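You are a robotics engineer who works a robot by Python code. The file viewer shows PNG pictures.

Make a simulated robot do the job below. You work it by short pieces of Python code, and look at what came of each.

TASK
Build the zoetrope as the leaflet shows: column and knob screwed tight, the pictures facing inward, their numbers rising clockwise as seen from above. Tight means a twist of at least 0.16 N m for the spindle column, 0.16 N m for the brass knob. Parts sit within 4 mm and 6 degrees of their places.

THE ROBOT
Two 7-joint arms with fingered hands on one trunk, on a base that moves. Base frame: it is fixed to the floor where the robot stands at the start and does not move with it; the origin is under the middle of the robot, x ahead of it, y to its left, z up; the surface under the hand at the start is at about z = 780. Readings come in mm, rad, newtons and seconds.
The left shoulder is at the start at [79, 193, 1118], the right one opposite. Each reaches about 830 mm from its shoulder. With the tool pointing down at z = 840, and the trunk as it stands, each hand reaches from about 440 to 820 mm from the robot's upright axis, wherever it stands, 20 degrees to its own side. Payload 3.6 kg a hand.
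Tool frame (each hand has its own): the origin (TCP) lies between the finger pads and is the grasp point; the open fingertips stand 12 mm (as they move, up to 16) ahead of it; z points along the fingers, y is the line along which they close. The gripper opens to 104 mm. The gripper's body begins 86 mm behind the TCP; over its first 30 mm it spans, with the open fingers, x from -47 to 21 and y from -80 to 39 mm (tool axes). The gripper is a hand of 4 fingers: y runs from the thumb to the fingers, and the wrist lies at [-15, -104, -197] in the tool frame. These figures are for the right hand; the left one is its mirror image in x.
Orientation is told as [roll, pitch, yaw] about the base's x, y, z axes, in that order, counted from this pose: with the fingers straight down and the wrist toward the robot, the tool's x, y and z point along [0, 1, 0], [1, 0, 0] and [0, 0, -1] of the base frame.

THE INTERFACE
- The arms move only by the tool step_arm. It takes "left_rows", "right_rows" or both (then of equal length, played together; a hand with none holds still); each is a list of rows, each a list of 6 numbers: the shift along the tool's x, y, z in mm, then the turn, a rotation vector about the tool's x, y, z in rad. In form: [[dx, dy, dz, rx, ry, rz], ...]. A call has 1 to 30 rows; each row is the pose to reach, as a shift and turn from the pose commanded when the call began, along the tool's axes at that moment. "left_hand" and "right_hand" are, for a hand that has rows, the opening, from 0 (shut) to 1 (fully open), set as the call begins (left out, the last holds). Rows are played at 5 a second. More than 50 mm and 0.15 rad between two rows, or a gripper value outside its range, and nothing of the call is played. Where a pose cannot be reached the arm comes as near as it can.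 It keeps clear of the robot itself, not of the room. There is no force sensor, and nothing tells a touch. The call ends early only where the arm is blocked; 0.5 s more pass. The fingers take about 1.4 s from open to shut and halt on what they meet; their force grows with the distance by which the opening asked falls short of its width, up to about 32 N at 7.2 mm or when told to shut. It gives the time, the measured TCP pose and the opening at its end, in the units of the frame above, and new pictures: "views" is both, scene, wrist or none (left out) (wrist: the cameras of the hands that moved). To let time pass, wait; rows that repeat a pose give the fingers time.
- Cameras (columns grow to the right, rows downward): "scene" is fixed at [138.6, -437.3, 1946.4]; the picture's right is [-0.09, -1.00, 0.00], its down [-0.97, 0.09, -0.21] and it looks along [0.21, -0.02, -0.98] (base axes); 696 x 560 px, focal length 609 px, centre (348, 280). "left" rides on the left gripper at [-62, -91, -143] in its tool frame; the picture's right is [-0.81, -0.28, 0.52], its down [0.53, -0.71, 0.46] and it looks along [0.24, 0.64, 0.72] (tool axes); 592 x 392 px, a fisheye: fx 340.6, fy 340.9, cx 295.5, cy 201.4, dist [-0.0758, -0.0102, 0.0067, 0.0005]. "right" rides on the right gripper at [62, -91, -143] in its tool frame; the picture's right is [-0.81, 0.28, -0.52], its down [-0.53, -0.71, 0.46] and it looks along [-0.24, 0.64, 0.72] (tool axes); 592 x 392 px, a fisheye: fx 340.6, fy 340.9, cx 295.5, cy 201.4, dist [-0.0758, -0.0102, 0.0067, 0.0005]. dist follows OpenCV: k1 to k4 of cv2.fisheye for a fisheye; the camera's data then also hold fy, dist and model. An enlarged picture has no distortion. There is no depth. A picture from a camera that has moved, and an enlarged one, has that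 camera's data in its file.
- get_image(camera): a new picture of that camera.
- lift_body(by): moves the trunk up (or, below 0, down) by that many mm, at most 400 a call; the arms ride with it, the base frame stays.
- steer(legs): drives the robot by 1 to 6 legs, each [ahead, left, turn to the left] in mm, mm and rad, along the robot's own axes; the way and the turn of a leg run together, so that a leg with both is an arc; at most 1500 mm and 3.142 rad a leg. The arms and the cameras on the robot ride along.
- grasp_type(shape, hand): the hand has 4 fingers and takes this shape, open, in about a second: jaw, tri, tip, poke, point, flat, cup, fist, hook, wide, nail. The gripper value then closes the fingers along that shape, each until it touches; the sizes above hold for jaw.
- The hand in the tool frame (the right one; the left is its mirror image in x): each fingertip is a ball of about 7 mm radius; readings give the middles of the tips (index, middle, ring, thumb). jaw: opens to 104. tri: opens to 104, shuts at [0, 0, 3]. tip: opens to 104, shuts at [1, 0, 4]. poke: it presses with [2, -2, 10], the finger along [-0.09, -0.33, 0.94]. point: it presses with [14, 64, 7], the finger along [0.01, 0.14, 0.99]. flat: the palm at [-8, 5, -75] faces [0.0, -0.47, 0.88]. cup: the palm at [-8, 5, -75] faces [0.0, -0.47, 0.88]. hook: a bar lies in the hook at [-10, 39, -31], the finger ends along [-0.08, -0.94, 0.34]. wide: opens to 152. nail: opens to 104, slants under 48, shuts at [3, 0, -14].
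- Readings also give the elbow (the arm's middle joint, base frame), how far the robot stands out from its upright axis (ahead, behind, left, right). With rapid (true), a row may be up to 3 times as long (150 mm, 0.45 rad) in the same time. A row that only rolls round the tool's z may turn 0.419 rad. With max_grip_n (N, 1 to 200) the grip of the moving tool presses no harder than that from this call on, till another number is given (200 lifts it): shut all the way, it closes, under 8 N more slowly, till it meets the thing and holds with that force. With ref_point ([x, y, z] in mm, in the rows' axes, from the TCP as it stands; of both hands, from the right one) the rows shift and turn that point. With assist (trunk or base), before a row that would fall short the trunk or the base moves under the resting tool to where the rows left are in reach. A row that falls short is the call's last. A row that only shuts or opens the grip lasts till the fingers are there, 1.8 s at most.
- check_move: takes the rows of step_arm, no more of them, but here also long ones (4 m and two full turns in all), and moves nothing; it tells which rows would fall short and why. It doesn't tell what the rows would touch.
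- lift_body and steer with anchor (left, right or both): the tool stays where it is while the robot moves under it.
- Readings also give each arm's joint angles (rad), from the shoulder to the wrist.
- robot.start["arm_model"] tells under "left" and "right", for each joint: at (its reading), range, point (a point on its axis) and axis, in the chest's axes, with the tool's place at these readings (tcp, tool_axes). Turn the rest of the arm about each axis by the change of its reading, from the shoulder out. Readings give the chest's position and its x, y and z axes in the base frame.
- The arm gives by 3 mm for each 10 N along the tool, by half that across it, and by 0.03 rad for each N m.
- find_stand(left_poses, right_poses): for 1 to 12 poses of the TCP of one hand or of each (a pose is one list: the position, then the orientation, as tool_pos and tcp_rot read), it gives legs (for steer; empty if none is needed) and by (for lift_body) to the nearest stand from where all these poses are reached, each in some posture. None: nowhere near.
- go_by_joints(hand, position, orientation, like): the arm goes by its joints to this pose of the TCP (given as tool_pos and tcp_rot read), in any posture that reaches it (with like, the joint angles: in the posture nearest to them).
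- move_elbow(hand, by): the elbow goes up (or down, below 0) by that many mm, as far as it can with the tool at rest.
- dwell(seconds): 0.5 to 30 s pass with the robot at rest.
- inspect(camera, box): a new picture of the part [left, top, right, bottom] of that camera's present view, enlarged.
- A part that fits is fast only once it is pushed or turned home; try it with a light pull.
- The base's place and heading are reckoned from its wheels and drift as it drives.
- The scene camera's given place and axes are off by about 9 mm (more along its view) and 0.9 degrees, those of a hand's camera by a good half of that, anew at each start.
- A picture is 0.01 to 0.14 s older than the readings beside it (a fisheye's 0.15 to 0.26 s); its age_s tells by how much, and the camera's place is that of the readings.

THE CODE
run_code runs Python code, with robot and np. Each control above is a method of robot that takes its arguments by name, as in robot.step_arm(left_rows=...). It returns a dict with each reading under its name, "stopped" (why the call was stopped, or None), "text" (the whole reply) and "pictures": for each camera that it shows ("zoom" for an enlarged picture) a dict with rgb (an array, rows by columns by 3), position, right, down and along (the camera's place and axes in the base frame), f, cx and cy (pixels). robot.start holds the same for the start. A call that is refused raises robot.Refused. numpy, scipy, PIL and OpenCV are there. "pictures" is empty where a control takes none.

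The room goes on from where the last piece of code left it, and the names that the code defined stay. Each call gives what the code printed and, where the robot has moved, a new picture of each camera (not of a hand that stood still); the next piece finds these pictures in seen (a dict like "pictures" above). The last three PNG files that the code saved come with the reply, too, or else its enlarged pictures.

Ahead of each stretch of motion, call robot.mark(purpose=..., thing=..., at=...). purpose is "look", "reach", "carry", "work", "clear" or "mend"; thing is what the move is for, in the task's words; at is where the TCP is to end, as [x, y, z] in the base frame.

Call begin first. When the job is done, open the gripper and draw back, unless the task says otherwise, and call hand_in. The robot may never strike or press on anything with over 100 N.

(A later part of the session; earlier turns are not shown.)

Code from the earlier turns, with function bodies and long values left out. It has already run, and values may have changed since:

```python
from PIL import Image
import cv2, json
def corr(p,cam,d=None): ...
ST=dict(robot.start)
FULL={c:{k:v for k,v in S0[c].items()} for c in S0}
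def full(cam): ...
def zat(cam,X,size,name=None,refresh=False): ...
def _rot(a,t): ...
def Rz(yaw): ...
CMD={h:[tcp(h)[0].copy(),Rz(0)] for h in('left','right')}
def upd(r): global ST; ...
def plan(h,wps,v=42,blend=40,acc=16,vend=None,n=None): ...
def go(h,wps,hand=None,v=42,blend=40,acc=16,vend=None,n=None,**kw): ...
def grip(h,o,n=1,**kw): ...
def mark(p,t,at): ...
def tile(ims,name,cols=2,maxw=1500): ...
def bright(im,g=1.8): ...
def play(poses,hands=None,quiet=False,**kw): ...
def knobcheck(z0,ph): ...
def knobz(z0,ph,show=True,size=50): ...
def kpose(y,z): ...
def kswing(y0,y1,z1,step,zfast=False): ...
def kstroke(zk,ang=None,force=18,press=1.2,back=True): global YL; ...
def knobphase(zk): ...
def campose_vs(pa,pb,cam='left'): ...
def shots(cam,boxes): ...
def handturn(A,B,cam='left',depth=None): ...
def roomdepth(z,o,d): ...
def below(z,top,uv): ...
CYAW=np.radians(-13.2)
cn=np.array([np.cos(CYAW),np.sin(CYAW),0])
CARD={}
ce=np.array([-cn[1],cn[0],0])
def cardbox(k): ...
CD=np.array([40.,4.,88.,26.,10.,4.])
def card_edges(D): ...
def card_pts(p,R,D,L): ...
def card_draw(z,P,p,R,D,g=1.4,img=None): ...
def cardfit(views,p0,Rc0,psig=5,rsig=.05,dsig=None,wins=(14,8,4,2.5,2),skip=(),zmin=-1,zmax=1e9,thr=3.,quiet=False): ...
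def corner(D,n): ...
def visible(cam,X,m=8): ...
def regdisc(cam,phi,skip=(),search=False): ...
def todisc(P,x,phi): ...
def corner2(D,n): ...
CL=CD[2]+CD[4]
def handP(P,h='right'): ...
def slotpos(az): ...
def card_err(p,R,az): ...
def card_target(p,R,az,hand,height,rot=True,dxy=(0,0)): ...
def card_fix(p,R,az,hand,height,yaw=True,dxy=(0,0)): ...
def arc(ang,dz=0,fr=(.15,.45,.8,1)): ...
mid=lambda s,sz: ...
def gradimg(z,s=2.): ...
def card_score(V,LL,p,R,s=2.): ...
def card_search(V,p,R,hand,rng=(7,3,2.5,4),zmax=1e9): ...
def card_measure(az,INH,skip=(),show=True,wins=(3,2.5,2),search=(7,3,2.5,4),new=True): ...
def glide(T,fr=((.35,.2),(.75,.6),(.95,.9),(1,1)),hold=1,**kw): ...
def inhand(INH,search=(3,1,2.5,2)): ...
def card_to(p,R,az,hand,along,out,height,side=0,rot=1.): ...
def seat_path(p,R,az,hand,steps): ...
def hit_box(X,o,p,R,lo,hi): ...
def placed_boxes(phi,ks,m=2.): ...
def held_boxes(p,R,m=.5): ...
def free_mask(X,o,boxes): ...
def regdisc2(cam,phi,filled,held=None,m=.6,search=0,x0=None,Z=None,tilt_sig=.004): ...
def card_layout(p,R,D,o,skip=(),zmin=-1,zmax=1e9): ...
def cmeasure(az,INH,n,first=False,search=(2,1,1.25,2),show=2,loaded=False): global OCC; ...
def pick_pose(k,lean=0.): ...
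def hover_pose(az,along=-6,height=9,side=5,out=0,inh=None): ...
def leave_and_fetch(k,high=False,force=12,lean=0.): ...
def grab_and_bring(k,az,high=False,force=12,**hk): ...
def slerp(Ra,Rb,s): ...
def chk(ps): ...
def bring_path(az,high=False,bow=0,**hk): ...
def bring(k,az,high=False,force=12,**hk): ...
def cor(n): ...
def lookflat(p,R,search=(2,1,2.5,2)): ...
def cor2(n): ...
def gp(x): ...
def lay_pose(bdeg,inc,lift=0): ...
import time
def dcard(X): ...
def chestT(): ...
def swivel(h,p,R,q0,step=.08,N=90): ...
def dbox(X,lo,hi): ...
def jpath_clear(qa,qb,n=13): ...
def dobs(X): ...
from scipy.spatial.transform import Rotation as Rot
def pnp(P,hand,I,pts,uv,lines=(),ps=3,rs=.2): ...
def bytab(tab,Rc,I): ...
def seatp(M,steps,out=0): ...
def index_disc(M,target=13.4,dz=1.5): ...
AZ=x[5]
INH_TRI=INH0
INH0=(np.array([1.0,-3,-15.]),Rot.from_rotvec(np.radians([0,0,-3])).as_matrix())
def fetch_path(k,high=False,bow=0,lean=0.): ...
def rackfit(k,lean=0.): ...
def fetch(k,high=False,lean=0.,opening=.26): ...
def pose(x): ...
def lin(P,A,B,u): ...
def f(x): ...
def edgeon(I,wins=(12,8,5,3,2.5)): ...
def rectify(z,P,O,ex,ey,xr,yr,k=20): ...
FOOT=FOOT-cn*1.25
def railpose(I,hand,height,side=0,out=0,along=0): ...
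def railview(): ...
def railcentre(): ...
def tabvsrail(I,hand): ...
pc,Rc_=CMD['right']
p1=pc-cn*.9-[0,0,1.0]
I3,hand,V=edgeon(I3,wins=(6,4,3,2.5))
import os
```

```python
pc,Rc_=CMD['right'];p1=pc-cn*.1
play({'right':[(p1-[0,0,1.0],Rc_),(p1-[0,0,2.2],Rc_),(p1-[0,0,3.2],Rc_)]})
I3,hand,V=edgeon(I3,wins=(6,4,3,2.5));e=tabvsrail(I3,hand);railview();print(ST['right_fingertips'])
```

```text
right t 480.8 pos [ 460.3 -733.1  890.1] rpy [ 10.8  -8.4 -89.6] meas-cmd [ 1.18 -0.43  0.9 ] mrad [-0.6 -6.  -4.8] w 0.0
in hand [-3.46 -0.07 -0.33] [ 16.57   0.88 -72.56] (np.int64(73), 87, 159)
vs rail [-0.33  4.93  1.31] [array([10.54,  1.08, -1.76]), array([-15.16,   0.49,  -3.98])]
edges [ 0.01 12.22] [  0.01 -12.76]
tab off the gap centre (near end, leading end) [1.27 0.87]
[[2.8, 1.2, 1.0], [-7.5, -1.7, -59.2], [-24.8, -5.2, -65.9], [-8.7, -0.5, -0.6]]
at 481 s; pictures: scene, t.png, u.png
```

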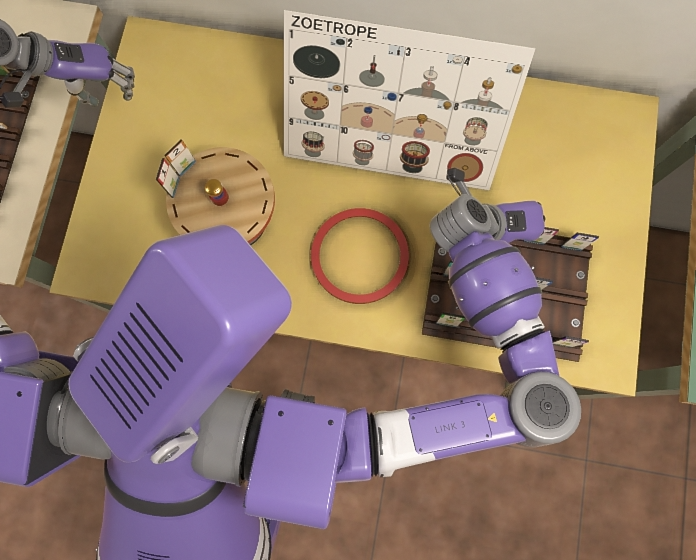

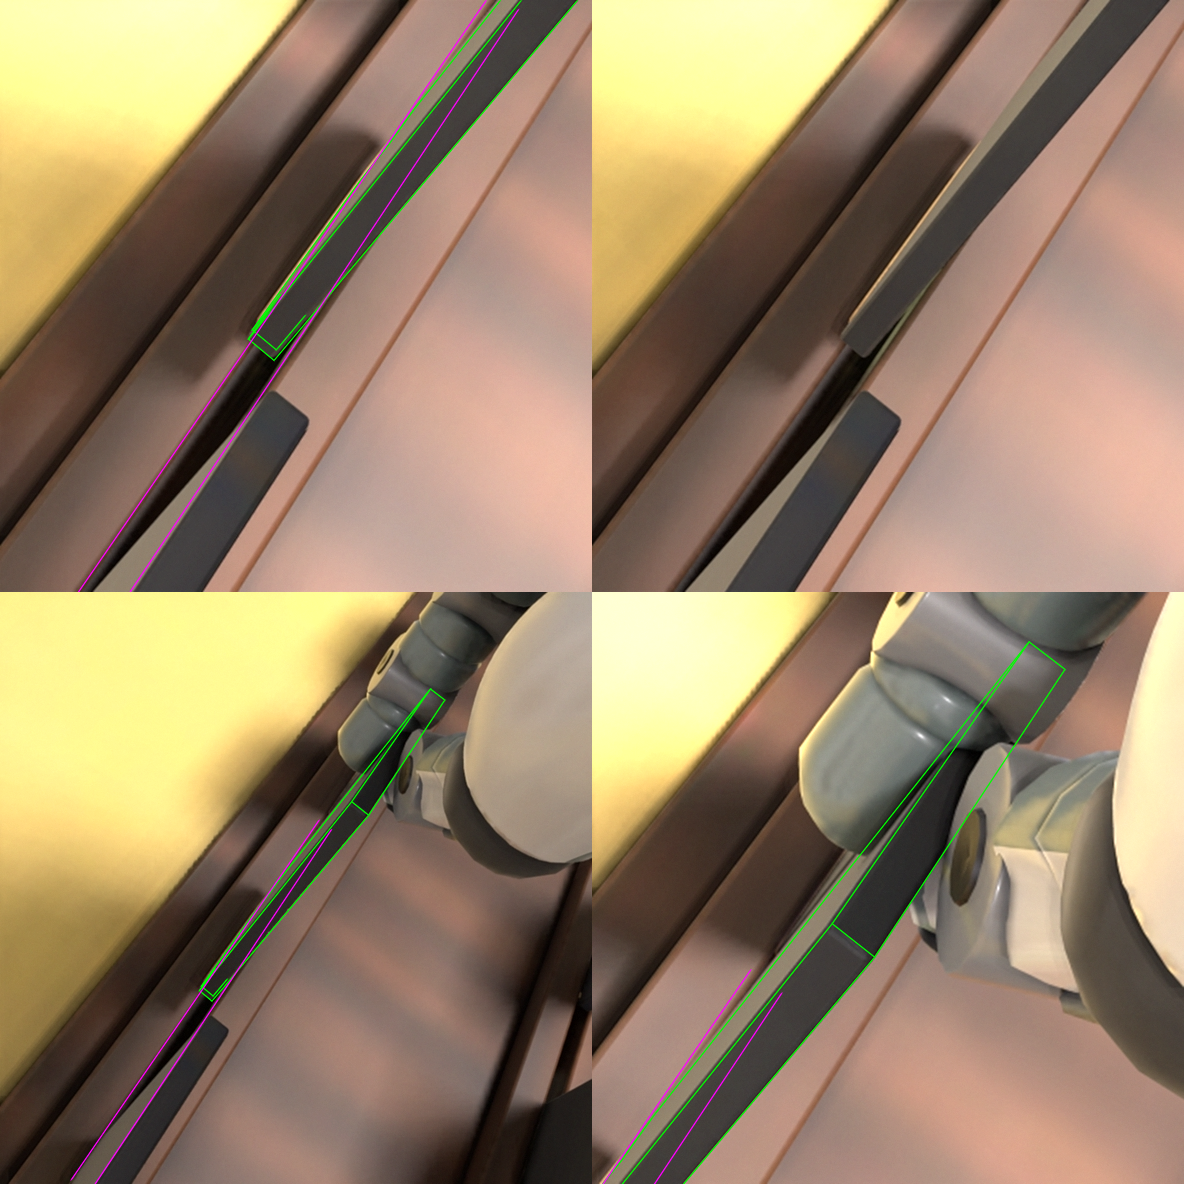

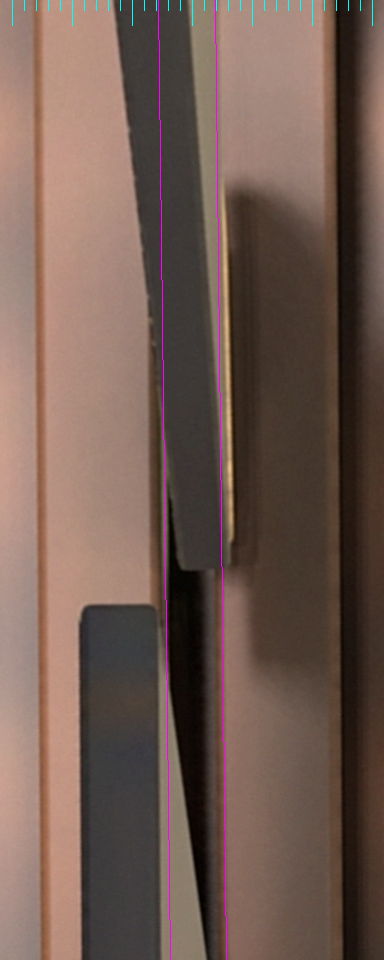

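```python
pc,Rc_=CMD['right']
play({'right':[(pc-cn*.5-[0,0,.1],Rc_),(pc-cn*.95-[0,0,.4],Rc_),(pc-cn*.95-[0,0,.6],Rc_)]})
I3,hand,V=edgeon(I3,wins=(6,4,3,2.5));e=tabvsrail(I3,hand);railview();print(ST['right_fingertips']);os.remove('t.png')
```

```text
right t 481.8 pos [ 459.1 -732.6  888.2] rpy [ 10.7  -8.4 -89.5] meas-cmd [ 0.9  -0.14 -0.4 ] mrad [ 0.4 -3.  -4.3] w 0.0
in hand [-3.89  0.39  0.72] [ 16.61   1.17 -72.57] (np.int64(79), 86, 159)
vs rail [-0.46  5.25  1.31] [array([12.12, -0.97, -4.56]), array([-13.56,  -1.55,  -6.92])]
edges [ 0.01 11.57] [  0.01 -13.42]
tab off the gap centre (near end, leading end) [-0.15 -0.51]
[[2.8, 1.2, 1.0], [-7.5, -1.7, -59.2], [-24.8, -5.2, -65.9], [-8.7, -0.5, -0.6]]
at 482 s; pictures: scene, u.png
```

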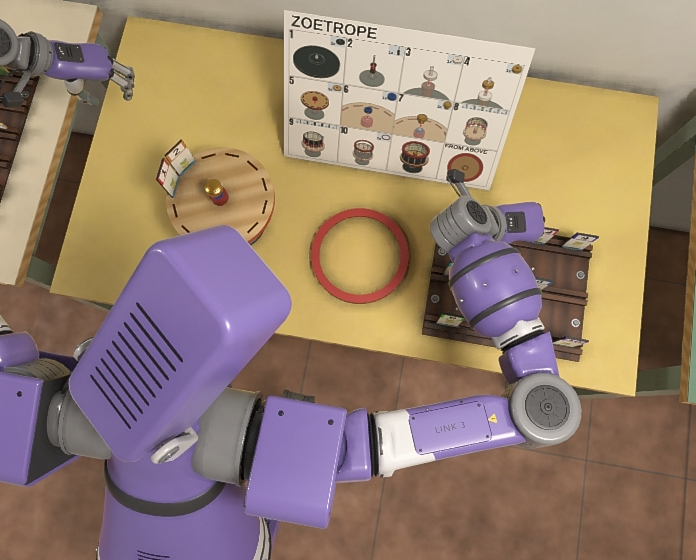

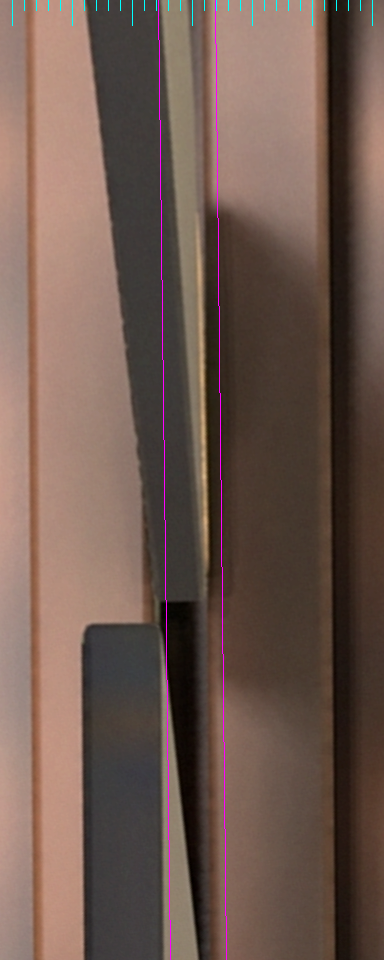

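```python
o_=float((hand[0]+hand[1]@(I3[0]+I3[1]@[0,0,CL])-FOOT)@cn)+.25
ps=[railpose(I3,hand,h_,s,out=o_,along=-.5) for h_,s in((-7.5,4.6),(-9.5,3.2),(-11.5,1.6),(-13,.4),(-13.8,0))]
play({'right':ps})
I3,hand,V=edgeon(I3,wins=(10,6,4,3,2.5));print(ST['right_fingertips'])
```

```text
right t 483.2 pos [ 462.8 -722.8  880.6] rpy [  8.7 -13.3 -88.4] meas-cmd [ 1.31  0.63 -0.2 ] mrad [-0.1  0.3 -1.5] w 0.0
in hand [-3.32 -0.18 -0.51] [ 17.11   0.84 -72.61] (np.int64(75), 91, 159)
vs rail [ 0.82 -0.08  0.44] [array([ 12.98,  -0.63, -12.86]), array([-12.82,  -0.82, -12.82])]
[[2.8, 1.2, 1.0], [-7.5, -1.7, -59.2], [-24.8, -5.2, -65.9], [-8.7, -0.5, -0.6]]
at 483 s; pictures: scene, right, t.png
```

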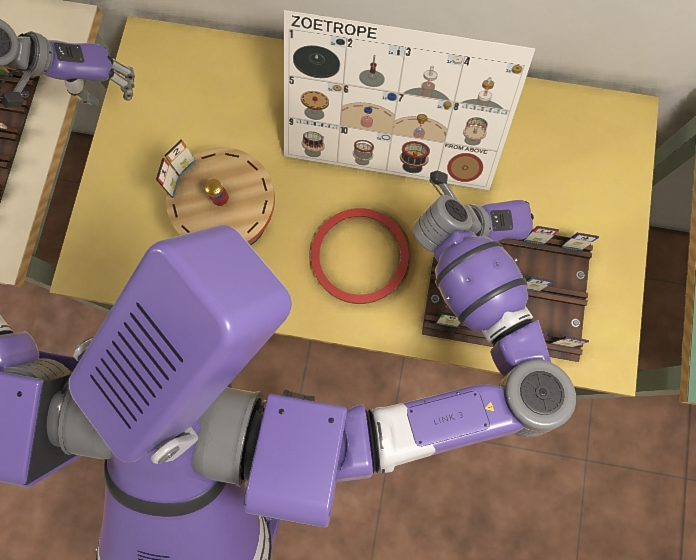

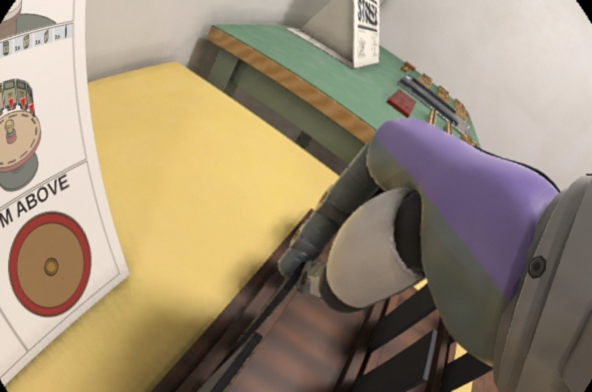

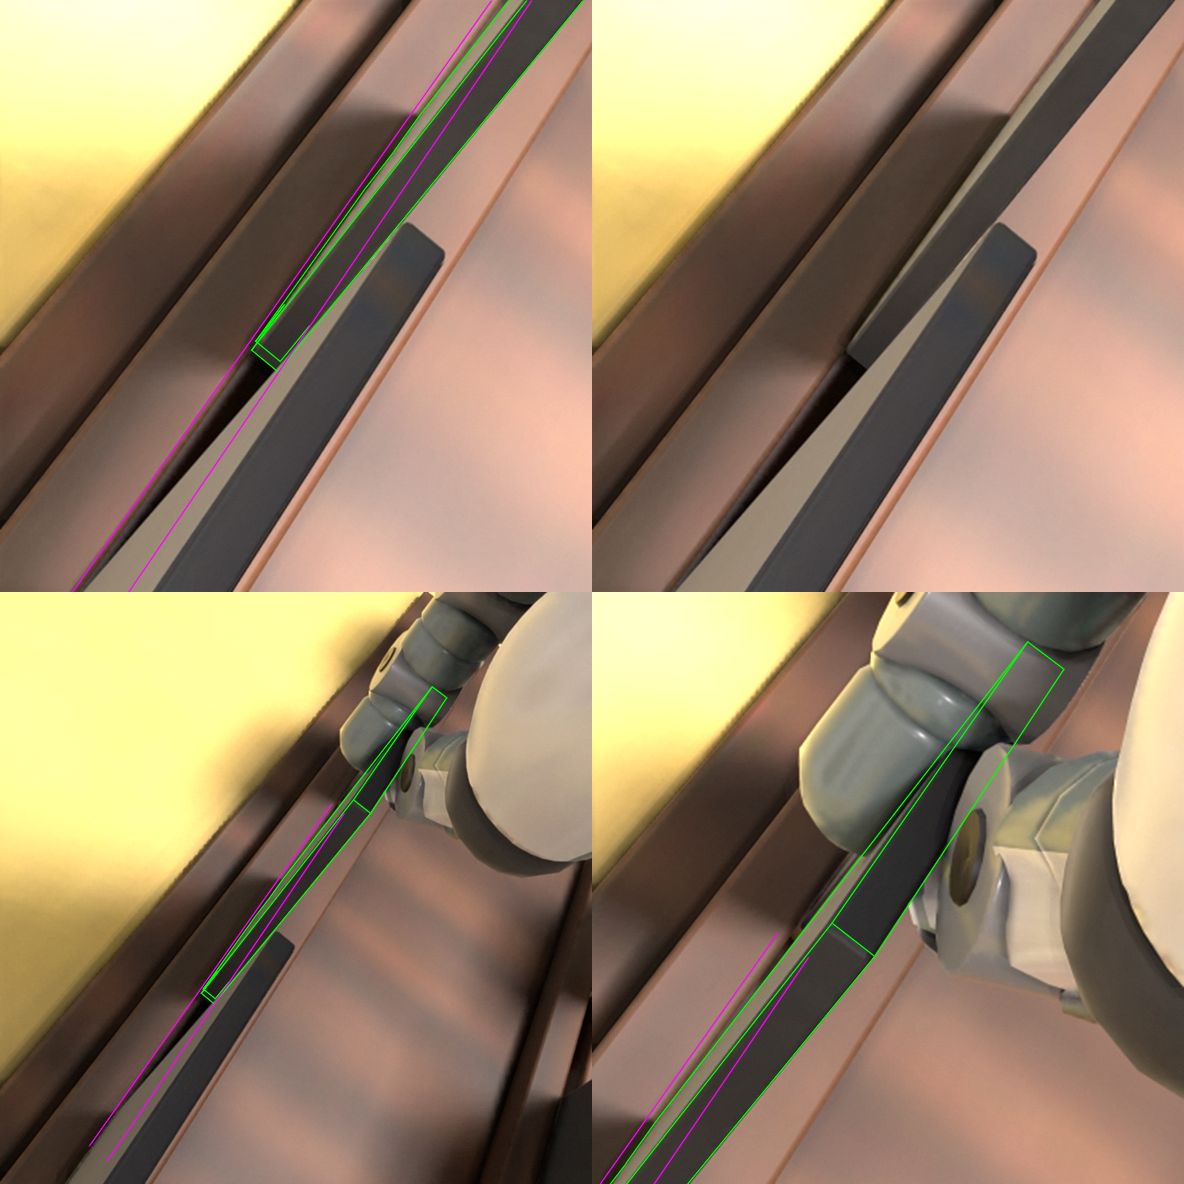

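```python
INH_TIP=INH0;INH0=INH_TRI
pc,Rc_=CMD['right'];pk,Rk=pick_pose(3)
wps=[(pc+[0,0,.5],slerp(Rc_,Rk,.4)),(pc+[0,0,16],slerp(Rc_,Rk,.8)),(np.r_[pk[:2],912],Rk)]
ps=plan('right',wps,v=42,acc=18,blend=[20,20],vend=10);assert chk(ps).startswith('every')
mark('mend','card 3',ps[-1][0]);play({'right':ps},{'right':.3},max_grip_n=14);print(ST['right_fingertips'])
full('right');z=zat('right',CARD[3]-[0,0,40],130);Image.fromarray(bright(z['rgb'],1.4)).save('u.png')
```

```text
right t 486.1 pos [ 464.1 -727.   912.3] rpy [  0.1  -5.2 -13.3] meas-cmd [ 1.67 -0.47  0.3 ] mrad [ 1.3 -3.1 -1.4] w 34.0
[[0.0, 23.8, 3.8], [-9.2, -3.4, -46.6], [-24.9, -7.7, -54.9], [-0.4, -23.5, 2.8]]
at 486 s; pictures: scene, right, u.png
```

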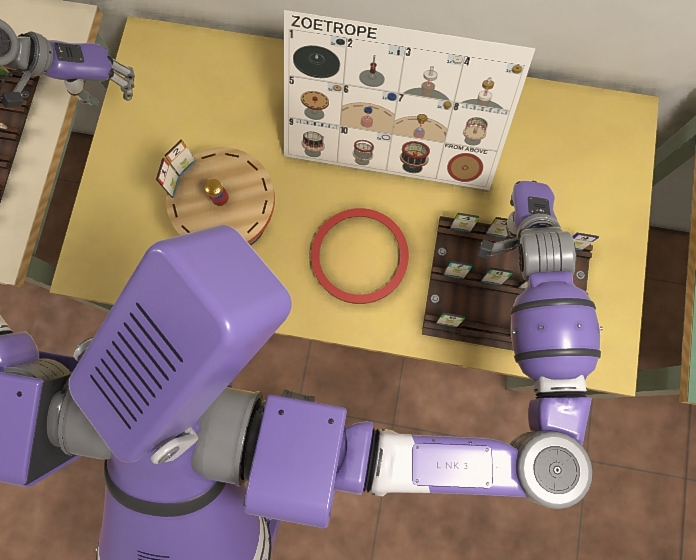

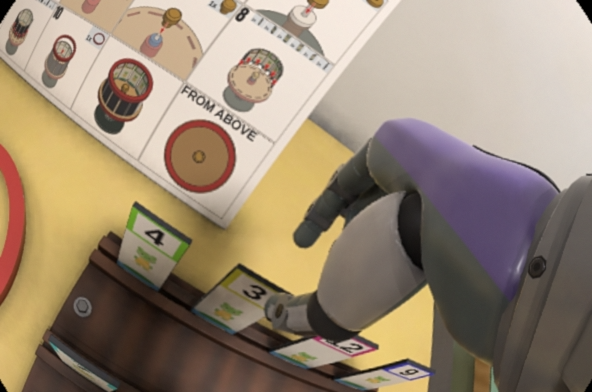

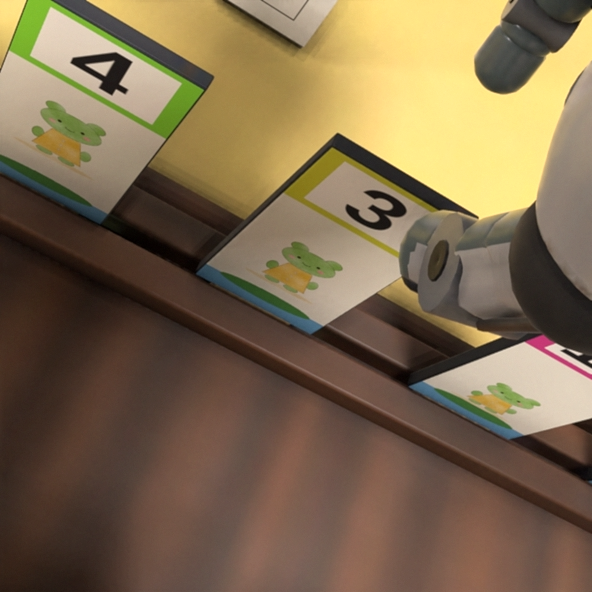

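```python
upd(robot.grasp_type(shape='tri',hand='right'))
def rackpose(k,lean=0.):
    full('right');z=zat('right',CARD[k]-[0,0,45],120);V=[(z,corr(z,'right'))]
    p,R,_=cardfit(V,CARD[k],Rz(CYAW)@_rot((1,0,0),np.radians(lean)),psig=2,rsig=.02,wins=(14,9,6,4,3,2.5),thr=2,zmax=84)
    rv=np.degrees(Rot.from_matrix(Rz(CYAW).T@R).as_rotvec());d=p-CARD[k]
    print('card',k,'off',np.round([d@ce,d@cn,d[2]],1),'rot',rv,cardfit.q);rackpose.im=card_draw(z,V[0][1],p,R,CD,g=1.5);return p,R,handP(corr(FULL['right'],'right'))
p,R,hand=rackpose(3);im0=rackpose.im
Rh=Rz(CYAW)@INH0[1].T;pk=p-Rh@INH0[0]-(hand[0]-CMD['right'][0])*[1,1,0]-[0,0,2.5];print(pk,pick_pose(3)[0])
mark('reach','card 3',pk);go('right',[(pk,Rh)],hand=.26,v=20,acc=9,vend=4)
p,R,hand=rackpose(3);print('in hand',hand[1].T@(p-hand[0]),np.degrees(Rot.from_matrix(hand[1].T@R).as_rotvec()),ST['right_fingertips'])
tile([im0,rackpose.im],'u',2)
```

```text
card 3 off [ 0.6  5.9 -4.9] rot [ 1.25 -0.4   0.77] (np.int64(83), 88, 110)
[ 466.12 -727.96  857.46] [ 462.43 -726.53  863.34]
right t 488.5 pos [ 467.3 -727.2  857.8] rpy [  0.1  -5.2 -13.3] meas-cmd [1.18 0.76 0.34] mrad [ 1.3 -3.1 -1.4] w 33.0
card 3 off [ 3.  -1.3 -0.5] rot [-5.16 -2.65  2.77] (np.int64(41), 54, 110)
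in hand [  2.13  -5.63 -25.4 ] [-0.22 -2.57  3.12] [[9.5, 21.3, 3.9], [-8.9, 22.0, 3.5], [-24.9, -7.7, -54.9], [0.0, -28.0, 2.6]]
at 489 s; pictures: scene, right, u.png
```

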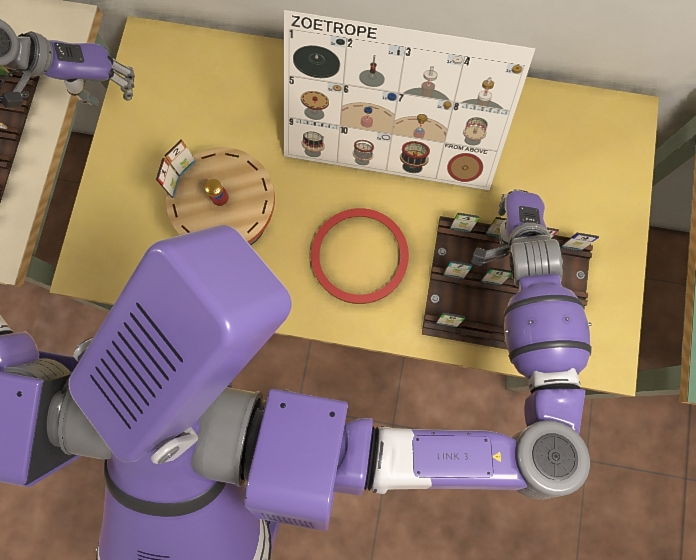

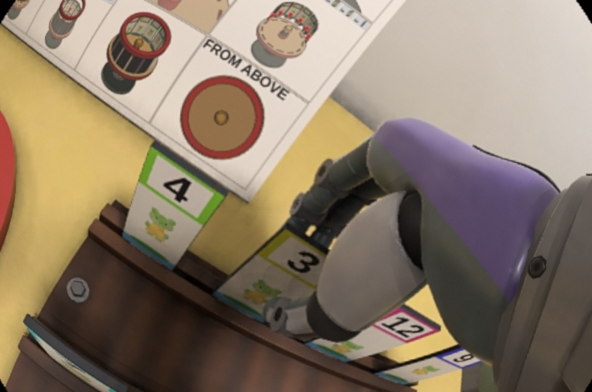

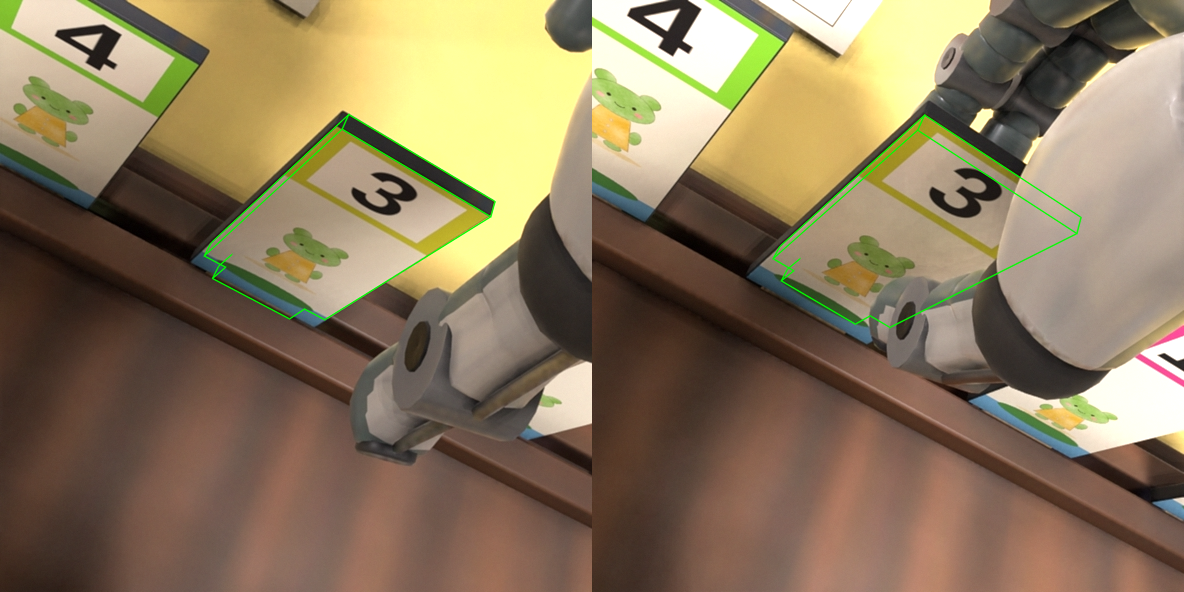

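```python
from scipy.optimize import minimize
def racksearch(k,V,rng=(4,6,3,4),zmax=84):
    foot=CARD[k]-[0,0,95]
    def pose(v):
        R=Rz(CYAW)@Rot.from_rotvec(np.radians([v[1],v[4],v[5]])).as_matrix();return foot+ce*v[0]+cn*v[2]+[0,0,v[3]]-R@[0,0,95],R
    p,R=pose(np.zeros(6));LL=[card_layout(p,R,CD,P['position'],zmax=zmax) for z,P in V];C=[]
    for a in np.arange(-rng[0],rng[0]+.1,1.33):
        for l in np.arange(-rng[1],rng[1]+.1,.75):
            for o in np.arange(-rng[2],rng[2]+.1,1.5):
                v=np.array([a,l,o,0,0,0]);C.append((card_score(V,LL,*pose(v),s=3.),v))
    C.sort(key=lambda c:-c[0]);best=None
    for sc,v in C[:4]:
        r=minimize(lambda v:-card_score(V,LL,*pose(v),s=2.)+.3*(v[3]**2/4+v[4]**2*2+v[5]**2),v,method='Nelder-Mead',options=dict(initial_simplex=np.r_[[v],v+np.diag([.7,.4,.7,1,.3,.5])],maxfev=220,xatol=.03,fatol=.05))
        if best is None or r.fun<best.fun: best=r
    return pose(best.x)
def rackpose(k,lean=0.):
    full('right');z=zat('right',CARD[k]-[0,0,42],125);V=[(z,corr(z,'right'))]
    p,R=racksearch(k,V);p,R,_=cardfit(V,p,R,psig=1,rsig=.01,wins=(3,2.5),thr=2,zmax=84)
    rv=np.degrees(Rot.from_matrix(Rz(CYAW).T@R).as_rotvec());d=p-CARD[k];hand=handP(corr(FULL['right'],'right'))
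    print('card',k,'off',np.round([d@ce,d@cn,d[2]],1),'rot',rv,cardfit.q,'in hand',hand[1].T@(p-hand[0]),np.degrees(Rot.from_matrix(hand[1].T@R).as_rotvec()));rackpose.im=card_draw(z,V[0][1],p,R,CD,g=1.5);rackpose.V=V;return p,R,hand
t0=time.time();p4,R4,_=rackpose(4);im0=rackpose.im;z4,P4=rackpose.V[0];p,R,hand=rackpose(3);print(time.time()-t0)
fr=rectify(z4,P4,p4+R4@[0,-2,0],R4@[-1,0,0],R4[:,2],(-24,24),(-4,96),k=6).copy()
for v in range(0,95,5): cv2.line(fr,(0,(v+4)*6),(12,(v+4)*6),(255,0,0),1)
for v in range(-20,21,5): cv2.line(fr,((v+24)*6,0),((v+24)*6,12),(255,0,0),1)
tile([im0,rackpose.im,fr],'u',3)
```

```text
card 4 off [ 0.9 -3.3  2. ] rot [-1.58  0.34  0.23] (np.int64(62), 68, 90) in hand [ 72.05  -6.05 -28.24] [3.34 0.55 0.71]
card 3 off [3.7 2.3 0.2] rot [ 3.94  0.74 -1.02] (np.int64(74), 78, 110) in hand [  2.77  -1.96 -25.79] [ 8.86  1.02 -0.54]
7.002739191055298
tile scale 0.8446
at 489 s; pictures: u.png
```

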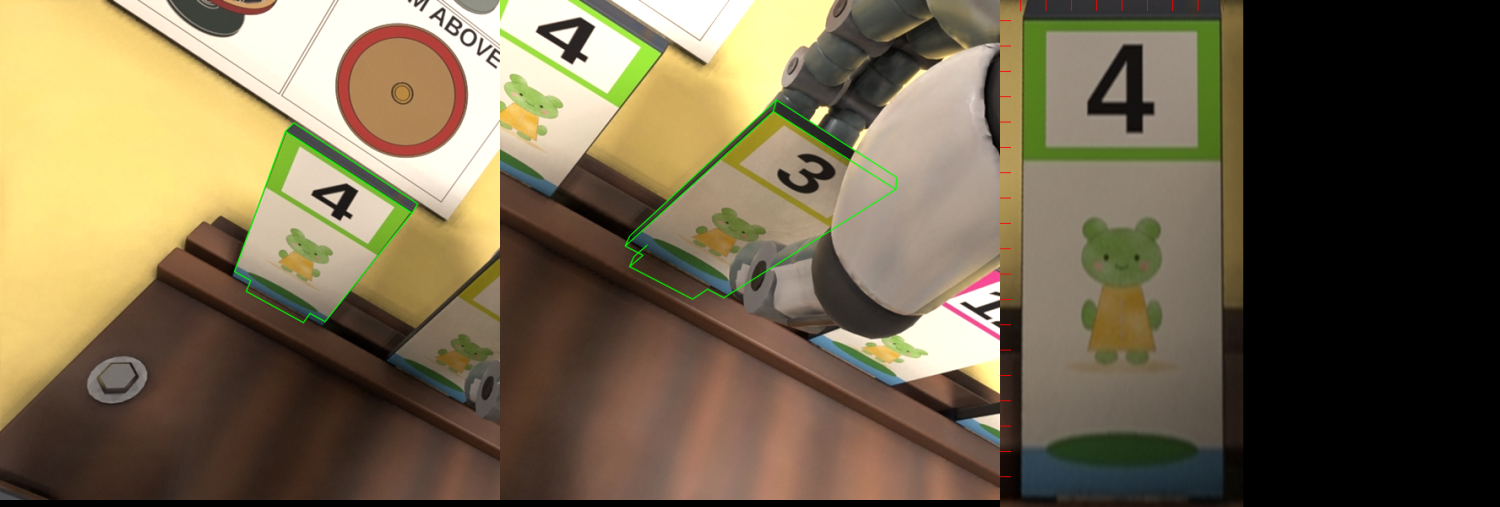

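```python
def rackpose(k,lean=0.):
    full('right');z=zat('right',CARD[k]-[0,0,42],125);V=[(z,corr(z,'right'))]
    p,R=racksearch(k,V,zmax=89.5);p,R,_=cardfit(V,p,R,psig=1,rsig=.01,wins=(3,2.5),thr=2,zmax=89.5)
    rv=np.degrees(Rot.from_matrix(Rz(CYAW).T@R).as_rotvec());d=p-CARD[k];hand=handP(corr(FULL['right'],'right'))
    print('card',k,'off',np.round([d@ce,d@cn,d[2]],1),'rot',rv,cardfit.q,'in hand',hand[1].T@(p-hand[0]),np.degrees(Rot.from_matrix(hand[1].T@R).as_rotvec()));rackpose.im=card_draw(z,V[0][1],p,R,CD,g=1.5);rackpose.V=V;return p,R,hand
p4,R4,_=rackpose(4);im0=rackpose.im;z4,P4=rackpose.V[0];p,R,hand=rackpose(3)
fr=rectify(z4,P4,p4+R4@[0,-2,0],R4@[-1,0,0],R4[:,2],(-24,24),(-4,96),k=6).copy()
for v in range(0,95,5): cv2.line(fr,(0,(v+4)*6),(12,(v+4)*6),(255,0,0),1)
for v in range(-20,21,5): cv2.line(fr,((v+24)*6,0),((v+24)*6,12),(255,0,0),1)
tile([im0,rackpose.im,fr],'u',3)
```

```text
card 4 off [ 0.9 -3.5  2.3] rot [-3.15  0.46  0.15] (np.int64(63), 78, 104) in hand [ 72.04  -6.22 -28.53] [1.77 0.66 0.64]
card 3 off [3.7 1.7 0.9] rot [2.36 0.17 0.12] (np.int64(83), 90, 129) in hand [  2.82  -2.57 -26.49] [7.28 0.4  0.58]
tile scale 0.8446
at 489 s; pictures: u.png
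```

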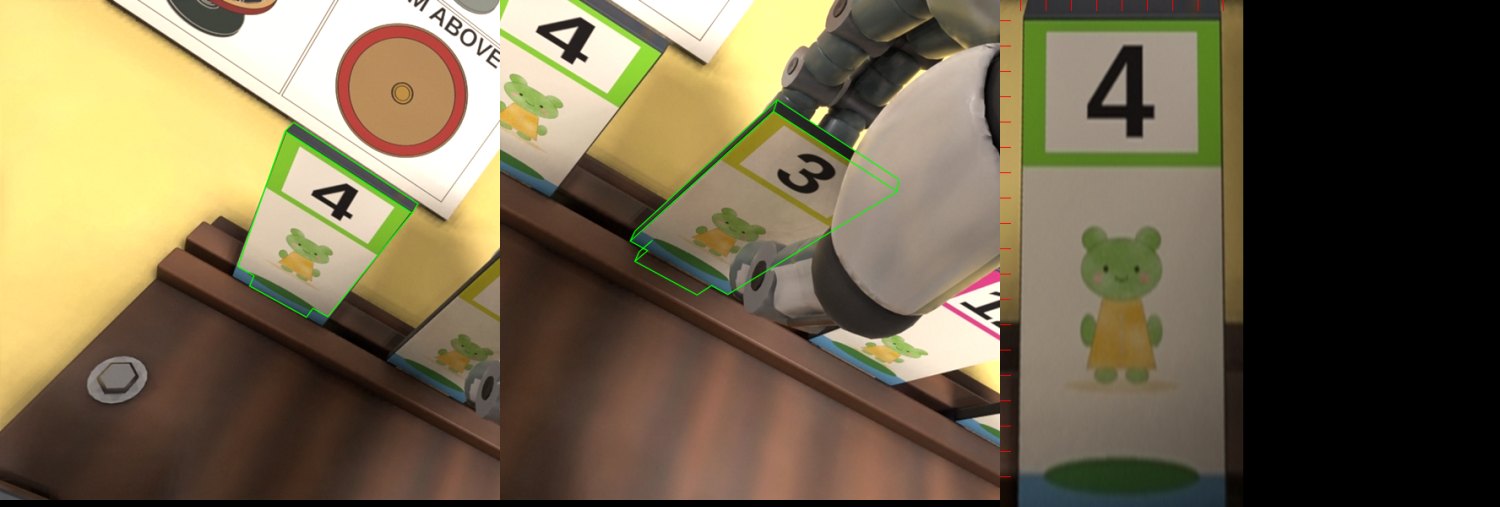

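```python
z3,P3=rackpose.V[0]
fr=bright(rectify(z3,P3,p+R@[0,-2,0],R@[-1,0,0],R[:,2],(-24,24),(-4,96),k=10),1.5).copy()
for v in range(0,95,1): cv2.line(fr,(0,(v+4)*10),(30 if v%5==0 else 12,(v+4)*10),(255,0,0),1)
for v in range(-20,21,1): cv2.line(fr,((v+24)*10,0),((v+24)*10,30 if v%5==0 else 12),(255,0,0),1)
Image.fromarray(fr).save('u.png')
```

```text
at 489 s; pictures: u.png
```

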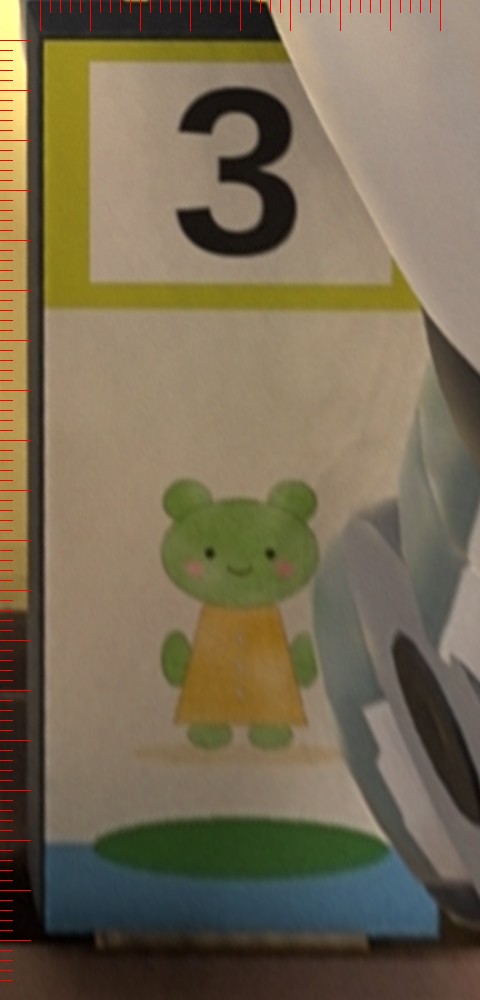

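```python
_ce0=card_edges
_PR=[((-15.05,2.15),(15.05,2.15)),((-15.05,24.3),(15.05,24.3)),((-15.05,2.15),(-15.05,24.3)),((15.05,2.15),(15.05,24.3)),((-19.7,26.9),(19.7,26.9)),((-19.7,80.3),(-15,80.3)),((15,80.3),(19.7,80.3)),((-5,77.7),(5,77.7)),((-5,83.75),(5,83.75))]
_cache={}
def card_edges(D):
    key=tuple(np.round(D,4))
    if key not in _cache:
        if len(_cache)>50: _cache.clear()
        Y=np.array([0,-1.,0]);_cache[key]=_ce0(D)+[(np.array([a[0],-D[1]/2,a[1]]),np.array([b[0],-D[1]/2,b[1]]),Y,Y,'print') for a,b in _PR]
    return _cache[key]
t0=time.time();p4,R4,_=rackpose(4);im0=rackpose.im;p12,R12,_=rackpose(12);im1=rackpose.im;p,R,hand=rackpose(3);print(time.time()-t0)
tile([im0,im1,rackpose.im],'u',3)
```

```text
card 4 off [ 1.1 -2.4  1. ] rot [-0.05  0.12  0.44] (np.int64(187), 202, 224) in hand [ 72.22  -5.27 -27.16] [4.87 0.32 0.9 ]
card 12 off [ 1.8 -3.1  1.2] rot [-0.19  0.11  0.33] (np.int64(196), 207, 249) in hand [-71.52  -8.12 -26.93] [4.73 0.31 0.79]
card 3 off [3.5 2.3 0.1] rot [2.57 0.29 0.25] (np.int64(179), 191, 249) in hand [  2.54  -1.99 -25.64] [7.49 0.51 0.72]
8.049313306808472
tile scale 0.8446
at 489 s; pictures: u.png
```

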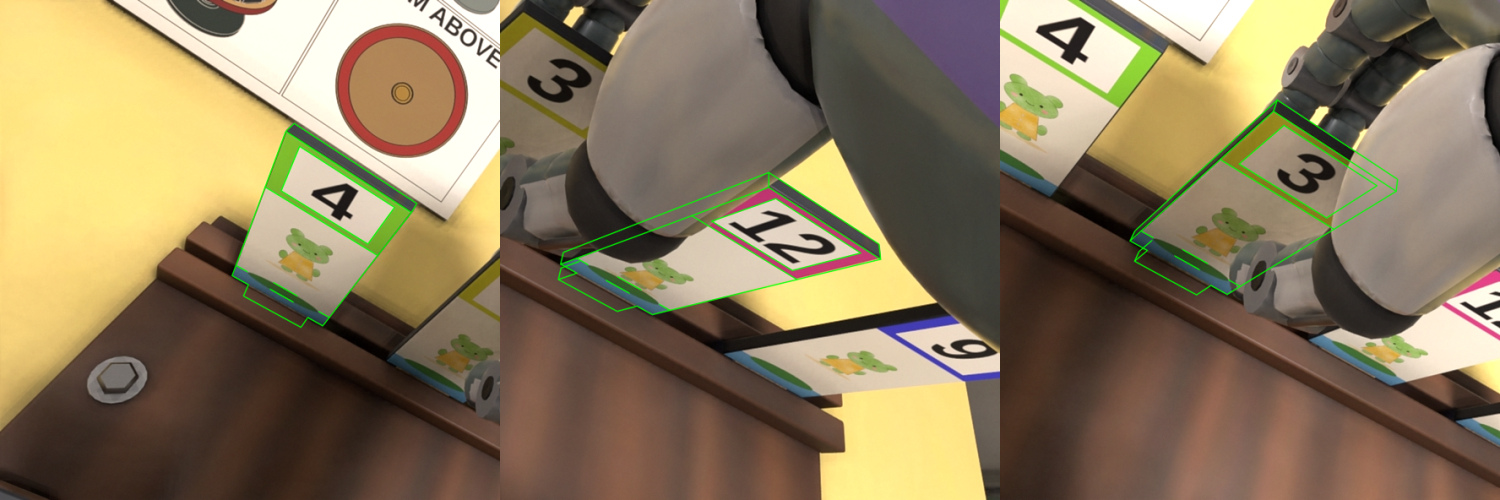

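```python
pc,Rc_=CMD['right'];T=(pc-cn*3+ce*2+[0,0,1.5],Rc_);play({'right':[T]},quiet=True)
def pinch(force=15,wait=4):
    grip('right',0,max_grip_n=force,quiet=True);print('closed ',ST['right_fingertips'])
    play({'right':[tuple(CMD['right'])]*wait},quiet=True);print('settled',ST['right_fingertips'])
pinch(15,2)
p0,Rc_=CMD['right'];mark('carry','card 3',p0+[0,0,24])
play({'right':[(p0+[0,0,d],Rc_) for d in(2,7,14,20,24)]});print(ST['right_fingertips'])
def held(I,search=(5,3,2.5,4),tw=(0,-5,-10)):
    full('right');hand=handP(corr(FULL['right'],'right'));p=hand[0]+hand[1]@I[0];R=hand[1]@I[1]
    Z=[zat('right',p+R@[0,0,48],115)];V=[(z,corr(z,'right')) for z in Z];best=None
    for t in tw:
        piv=hand[0]+hand[1]@[0,-2,3];dR=hand[1]@_rot((0,0,1),np.radians(t))@hand[1].T
        pp,RR=card_search(V,piv+dR@(p-piv),dR@R,hand,search);pp,RR,_=cardfit(V,pp,RR,psig=1,rsig=.03,wins=(3,2.5,2),thr=2)
        if best is None or cardfit.q[0]>best[0][0]: best=(cardfit.q,pp,RR)
        if cardfit.q[0]>.88*cardfit.q[1] and cardfit.q[0]>160: break
    q,p,R=best;I2=(hand[1].T@(p-hand[0]),hand[1].T@R);print('in hand',I2[0],np.degrees(Rot.from_matrix(I2[1]).as_rotvec()),q)
    held.im=card_draw(Z[0],V[0][1],p,R,CD);held.q=q;return I2
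INH=held((np.array([.5,0,-23.5]),Rot.from_rotvec(np.radians([6,0,-2])).as_matrix()));Image.fromarray(held.im).save('u.png')
```

```text
closed  [[9.4, 4.8, 3.4], [-8.7, 6.0, 3.0], [-25.4, -6.6, -60.9], [0.4, -8.8, 1.6]]
settled [[9.4, 4.8, 3.4], [-9.0, 4.6, 3.0], [-25.4, -5.6, -65.2], [0.4, -8.8, 1.6]]
right t 493.1 pos [ 463.  -724.6  883.6] rpy [  0.1  -5.2 -13.4] meas-cmd [-0.65  0.73  0.64] mrad [ 1.1 -4.1 -3.4] w 1.7
[[9.4, 4.8, 3.4], [-9.5, 5.7, 2.6], [-25.7, -5.1, -64.9], [-0.3, -8.1, 1.9]]
in hand [  0.5    1.66 -25.87] [7.38 1.06 0.65] (np.int64(187), 195, 290)
at 493 s; pictures: scene, right, u.png
```

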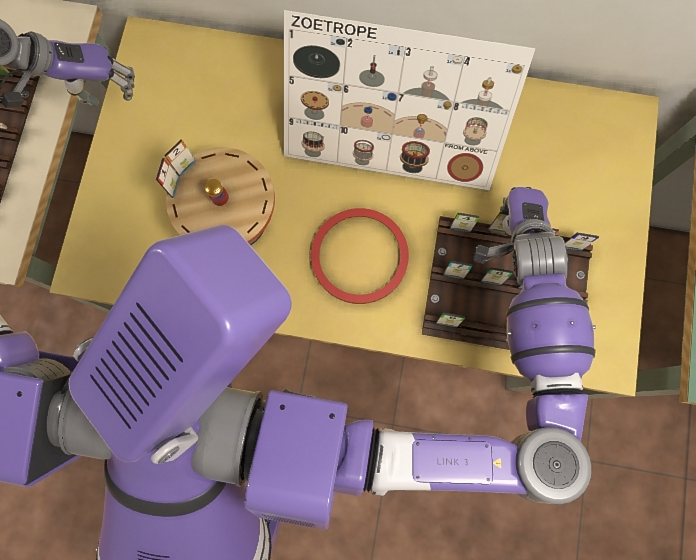

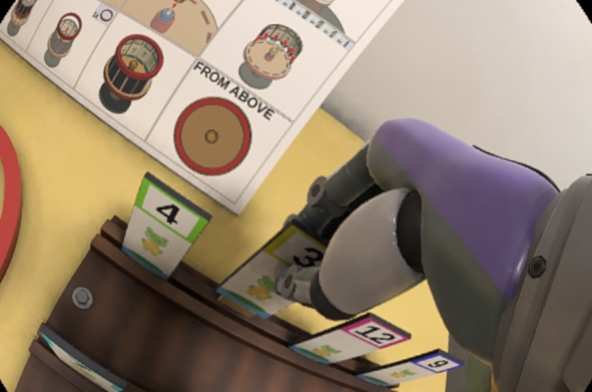

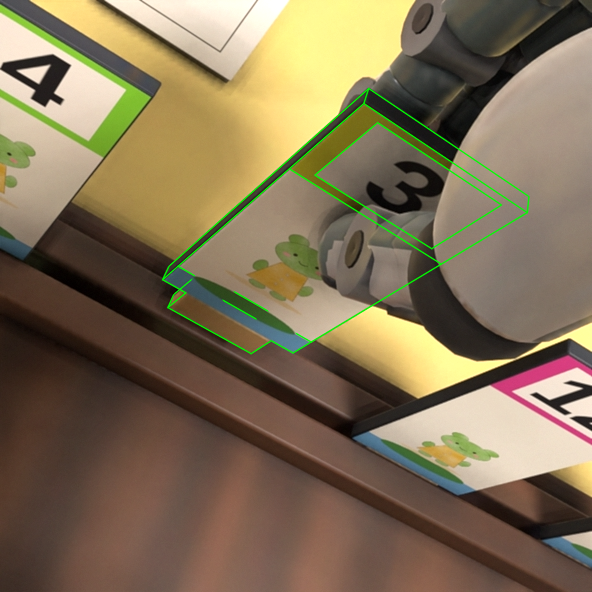

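```python
def bring_path(az,I,high=False,bow=0,**hk):
    pk,Rk=CMD['right'];ph,Rh=hover_pose(az,inh=I,**hk);Rn=Rz(az);drop=CL+I[0][2];zt=886+32+drop;top=np.r_[pk[:2],zt]
    via=[(np.r_[(top*.7+ph*.3+cn*bow-ce*bow*.3)[:2],zt+40 if high else zt+4],slerp(Rk,Rh,.3))] if bow else []
    if high:
        zh=988+24+drop;wps=[(top+[0,0,12],Rk)]+via+[(np.r_[(ph*.62+pk*.38)[:2],zh],slerp(Rk,Rh,.62)),(np.r_[(ph-Rn[:,0]*3)[:2],zh+2],Rh),(ph,Rh)];bl=[26]+[60]*len(via)+[40,20]
    else: wps=[(top,Rk)]+via+[(ph-Rn[:,0]*55+[0,0,18],Rh),(ph,Rh)];bl=[26]+[60]*len(via)+[25]
    ps=plan('right',wps,v=44,acc=12,blend=bl,vend=3);return ps+[ps[-1]]
def path_clear(ps,I,k):
    """least gap between the held card and the cards left in the rack"""
    best=1e9;rest=[j for j in range(k+1,13)]
    for (pa,Ra),(pb,Rb) in zip([tuple(CMD['right'])]+ps[:-1],ps):
        for s in(.33,.66,1):
            p=pa+(pb-pa)*s;top=p+Rb@I[0];Rc=Rb@I[1]
            for X in[top+Rc@[sx*19.7,0,zz] for sx in(-1,0,1) for zz in(60,CL)]:
                for j in rest:
                    d=X-CARD[j];best=min(best,np.linalg.norm([max(abs(d@ce)-19.7,0),max(abs(d@cn)-2,0),max(d[2],0)]))
    return best
def bring(k,az,I,high=False,**hk):
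    b0={2:50,5:90}.get(k,0)
    for bow in(b0,b0+40,b0+80):
        ps=bring_path(az,I,high,bow,**hk)
        if chk(ps).startswith('every'): break
    else: raise Exception(chk(ps))
    g=path_clear(ps,I,k);print('bow',bow,'rows',len(ps),'gap to rack cards',round(g,1));assert g>18
    mark('carry','card %d'%k,ps[-1][0]);play({'right':ps});print(ST['right_fingertips'],ST['right_elbow'])
bring(3,AZ,INH,along=-2,height=6,side=5)
M=cmeasure(AZ,INH,2,first=True,search=(4,3,2.5,2),show=2);print(M['q'])
```

```text
bow 0 rows 20 gap to rack cards 27.5
right t 497.3 pos [ 622.2 -198.5  975.4] rpy [ 4.1 -7.7 13.8] meas-cmd [ 1.25 -1.22 -0.18] mrad [ 3.4 -4.1  1.4] w 1.3
[[8.9, 3.9, 2.3], [-7.9, 4.9, 2.9], [-25.7, -4.0, -66.8], [-0.3, -8.1, 1.9]] [370.3, -510.0, 1109.7]
 disc {'left': ([535.5, -205.9, 897.9], [0.09, 0.08, 13.62], (53, 53)), 'right': ([535.7, -205.8, 897.8], [0.1, -0.01, 13.6], (52, 52))}
tab miss: along -3.04  outward -0.14  height 5.91 | lean -0.47 side 5.03 turn -1.59 az 13.61 (np.int64(335), 389, 888)
 in hand [  0.23   1.68 -25.57] [ 6.93  1.29 -0.35] hand-cmd [ 0.83 -0.2   2.81]
(np.int64(335), 389, 888)
at 497 s; pictures: scene, right, t.png
```

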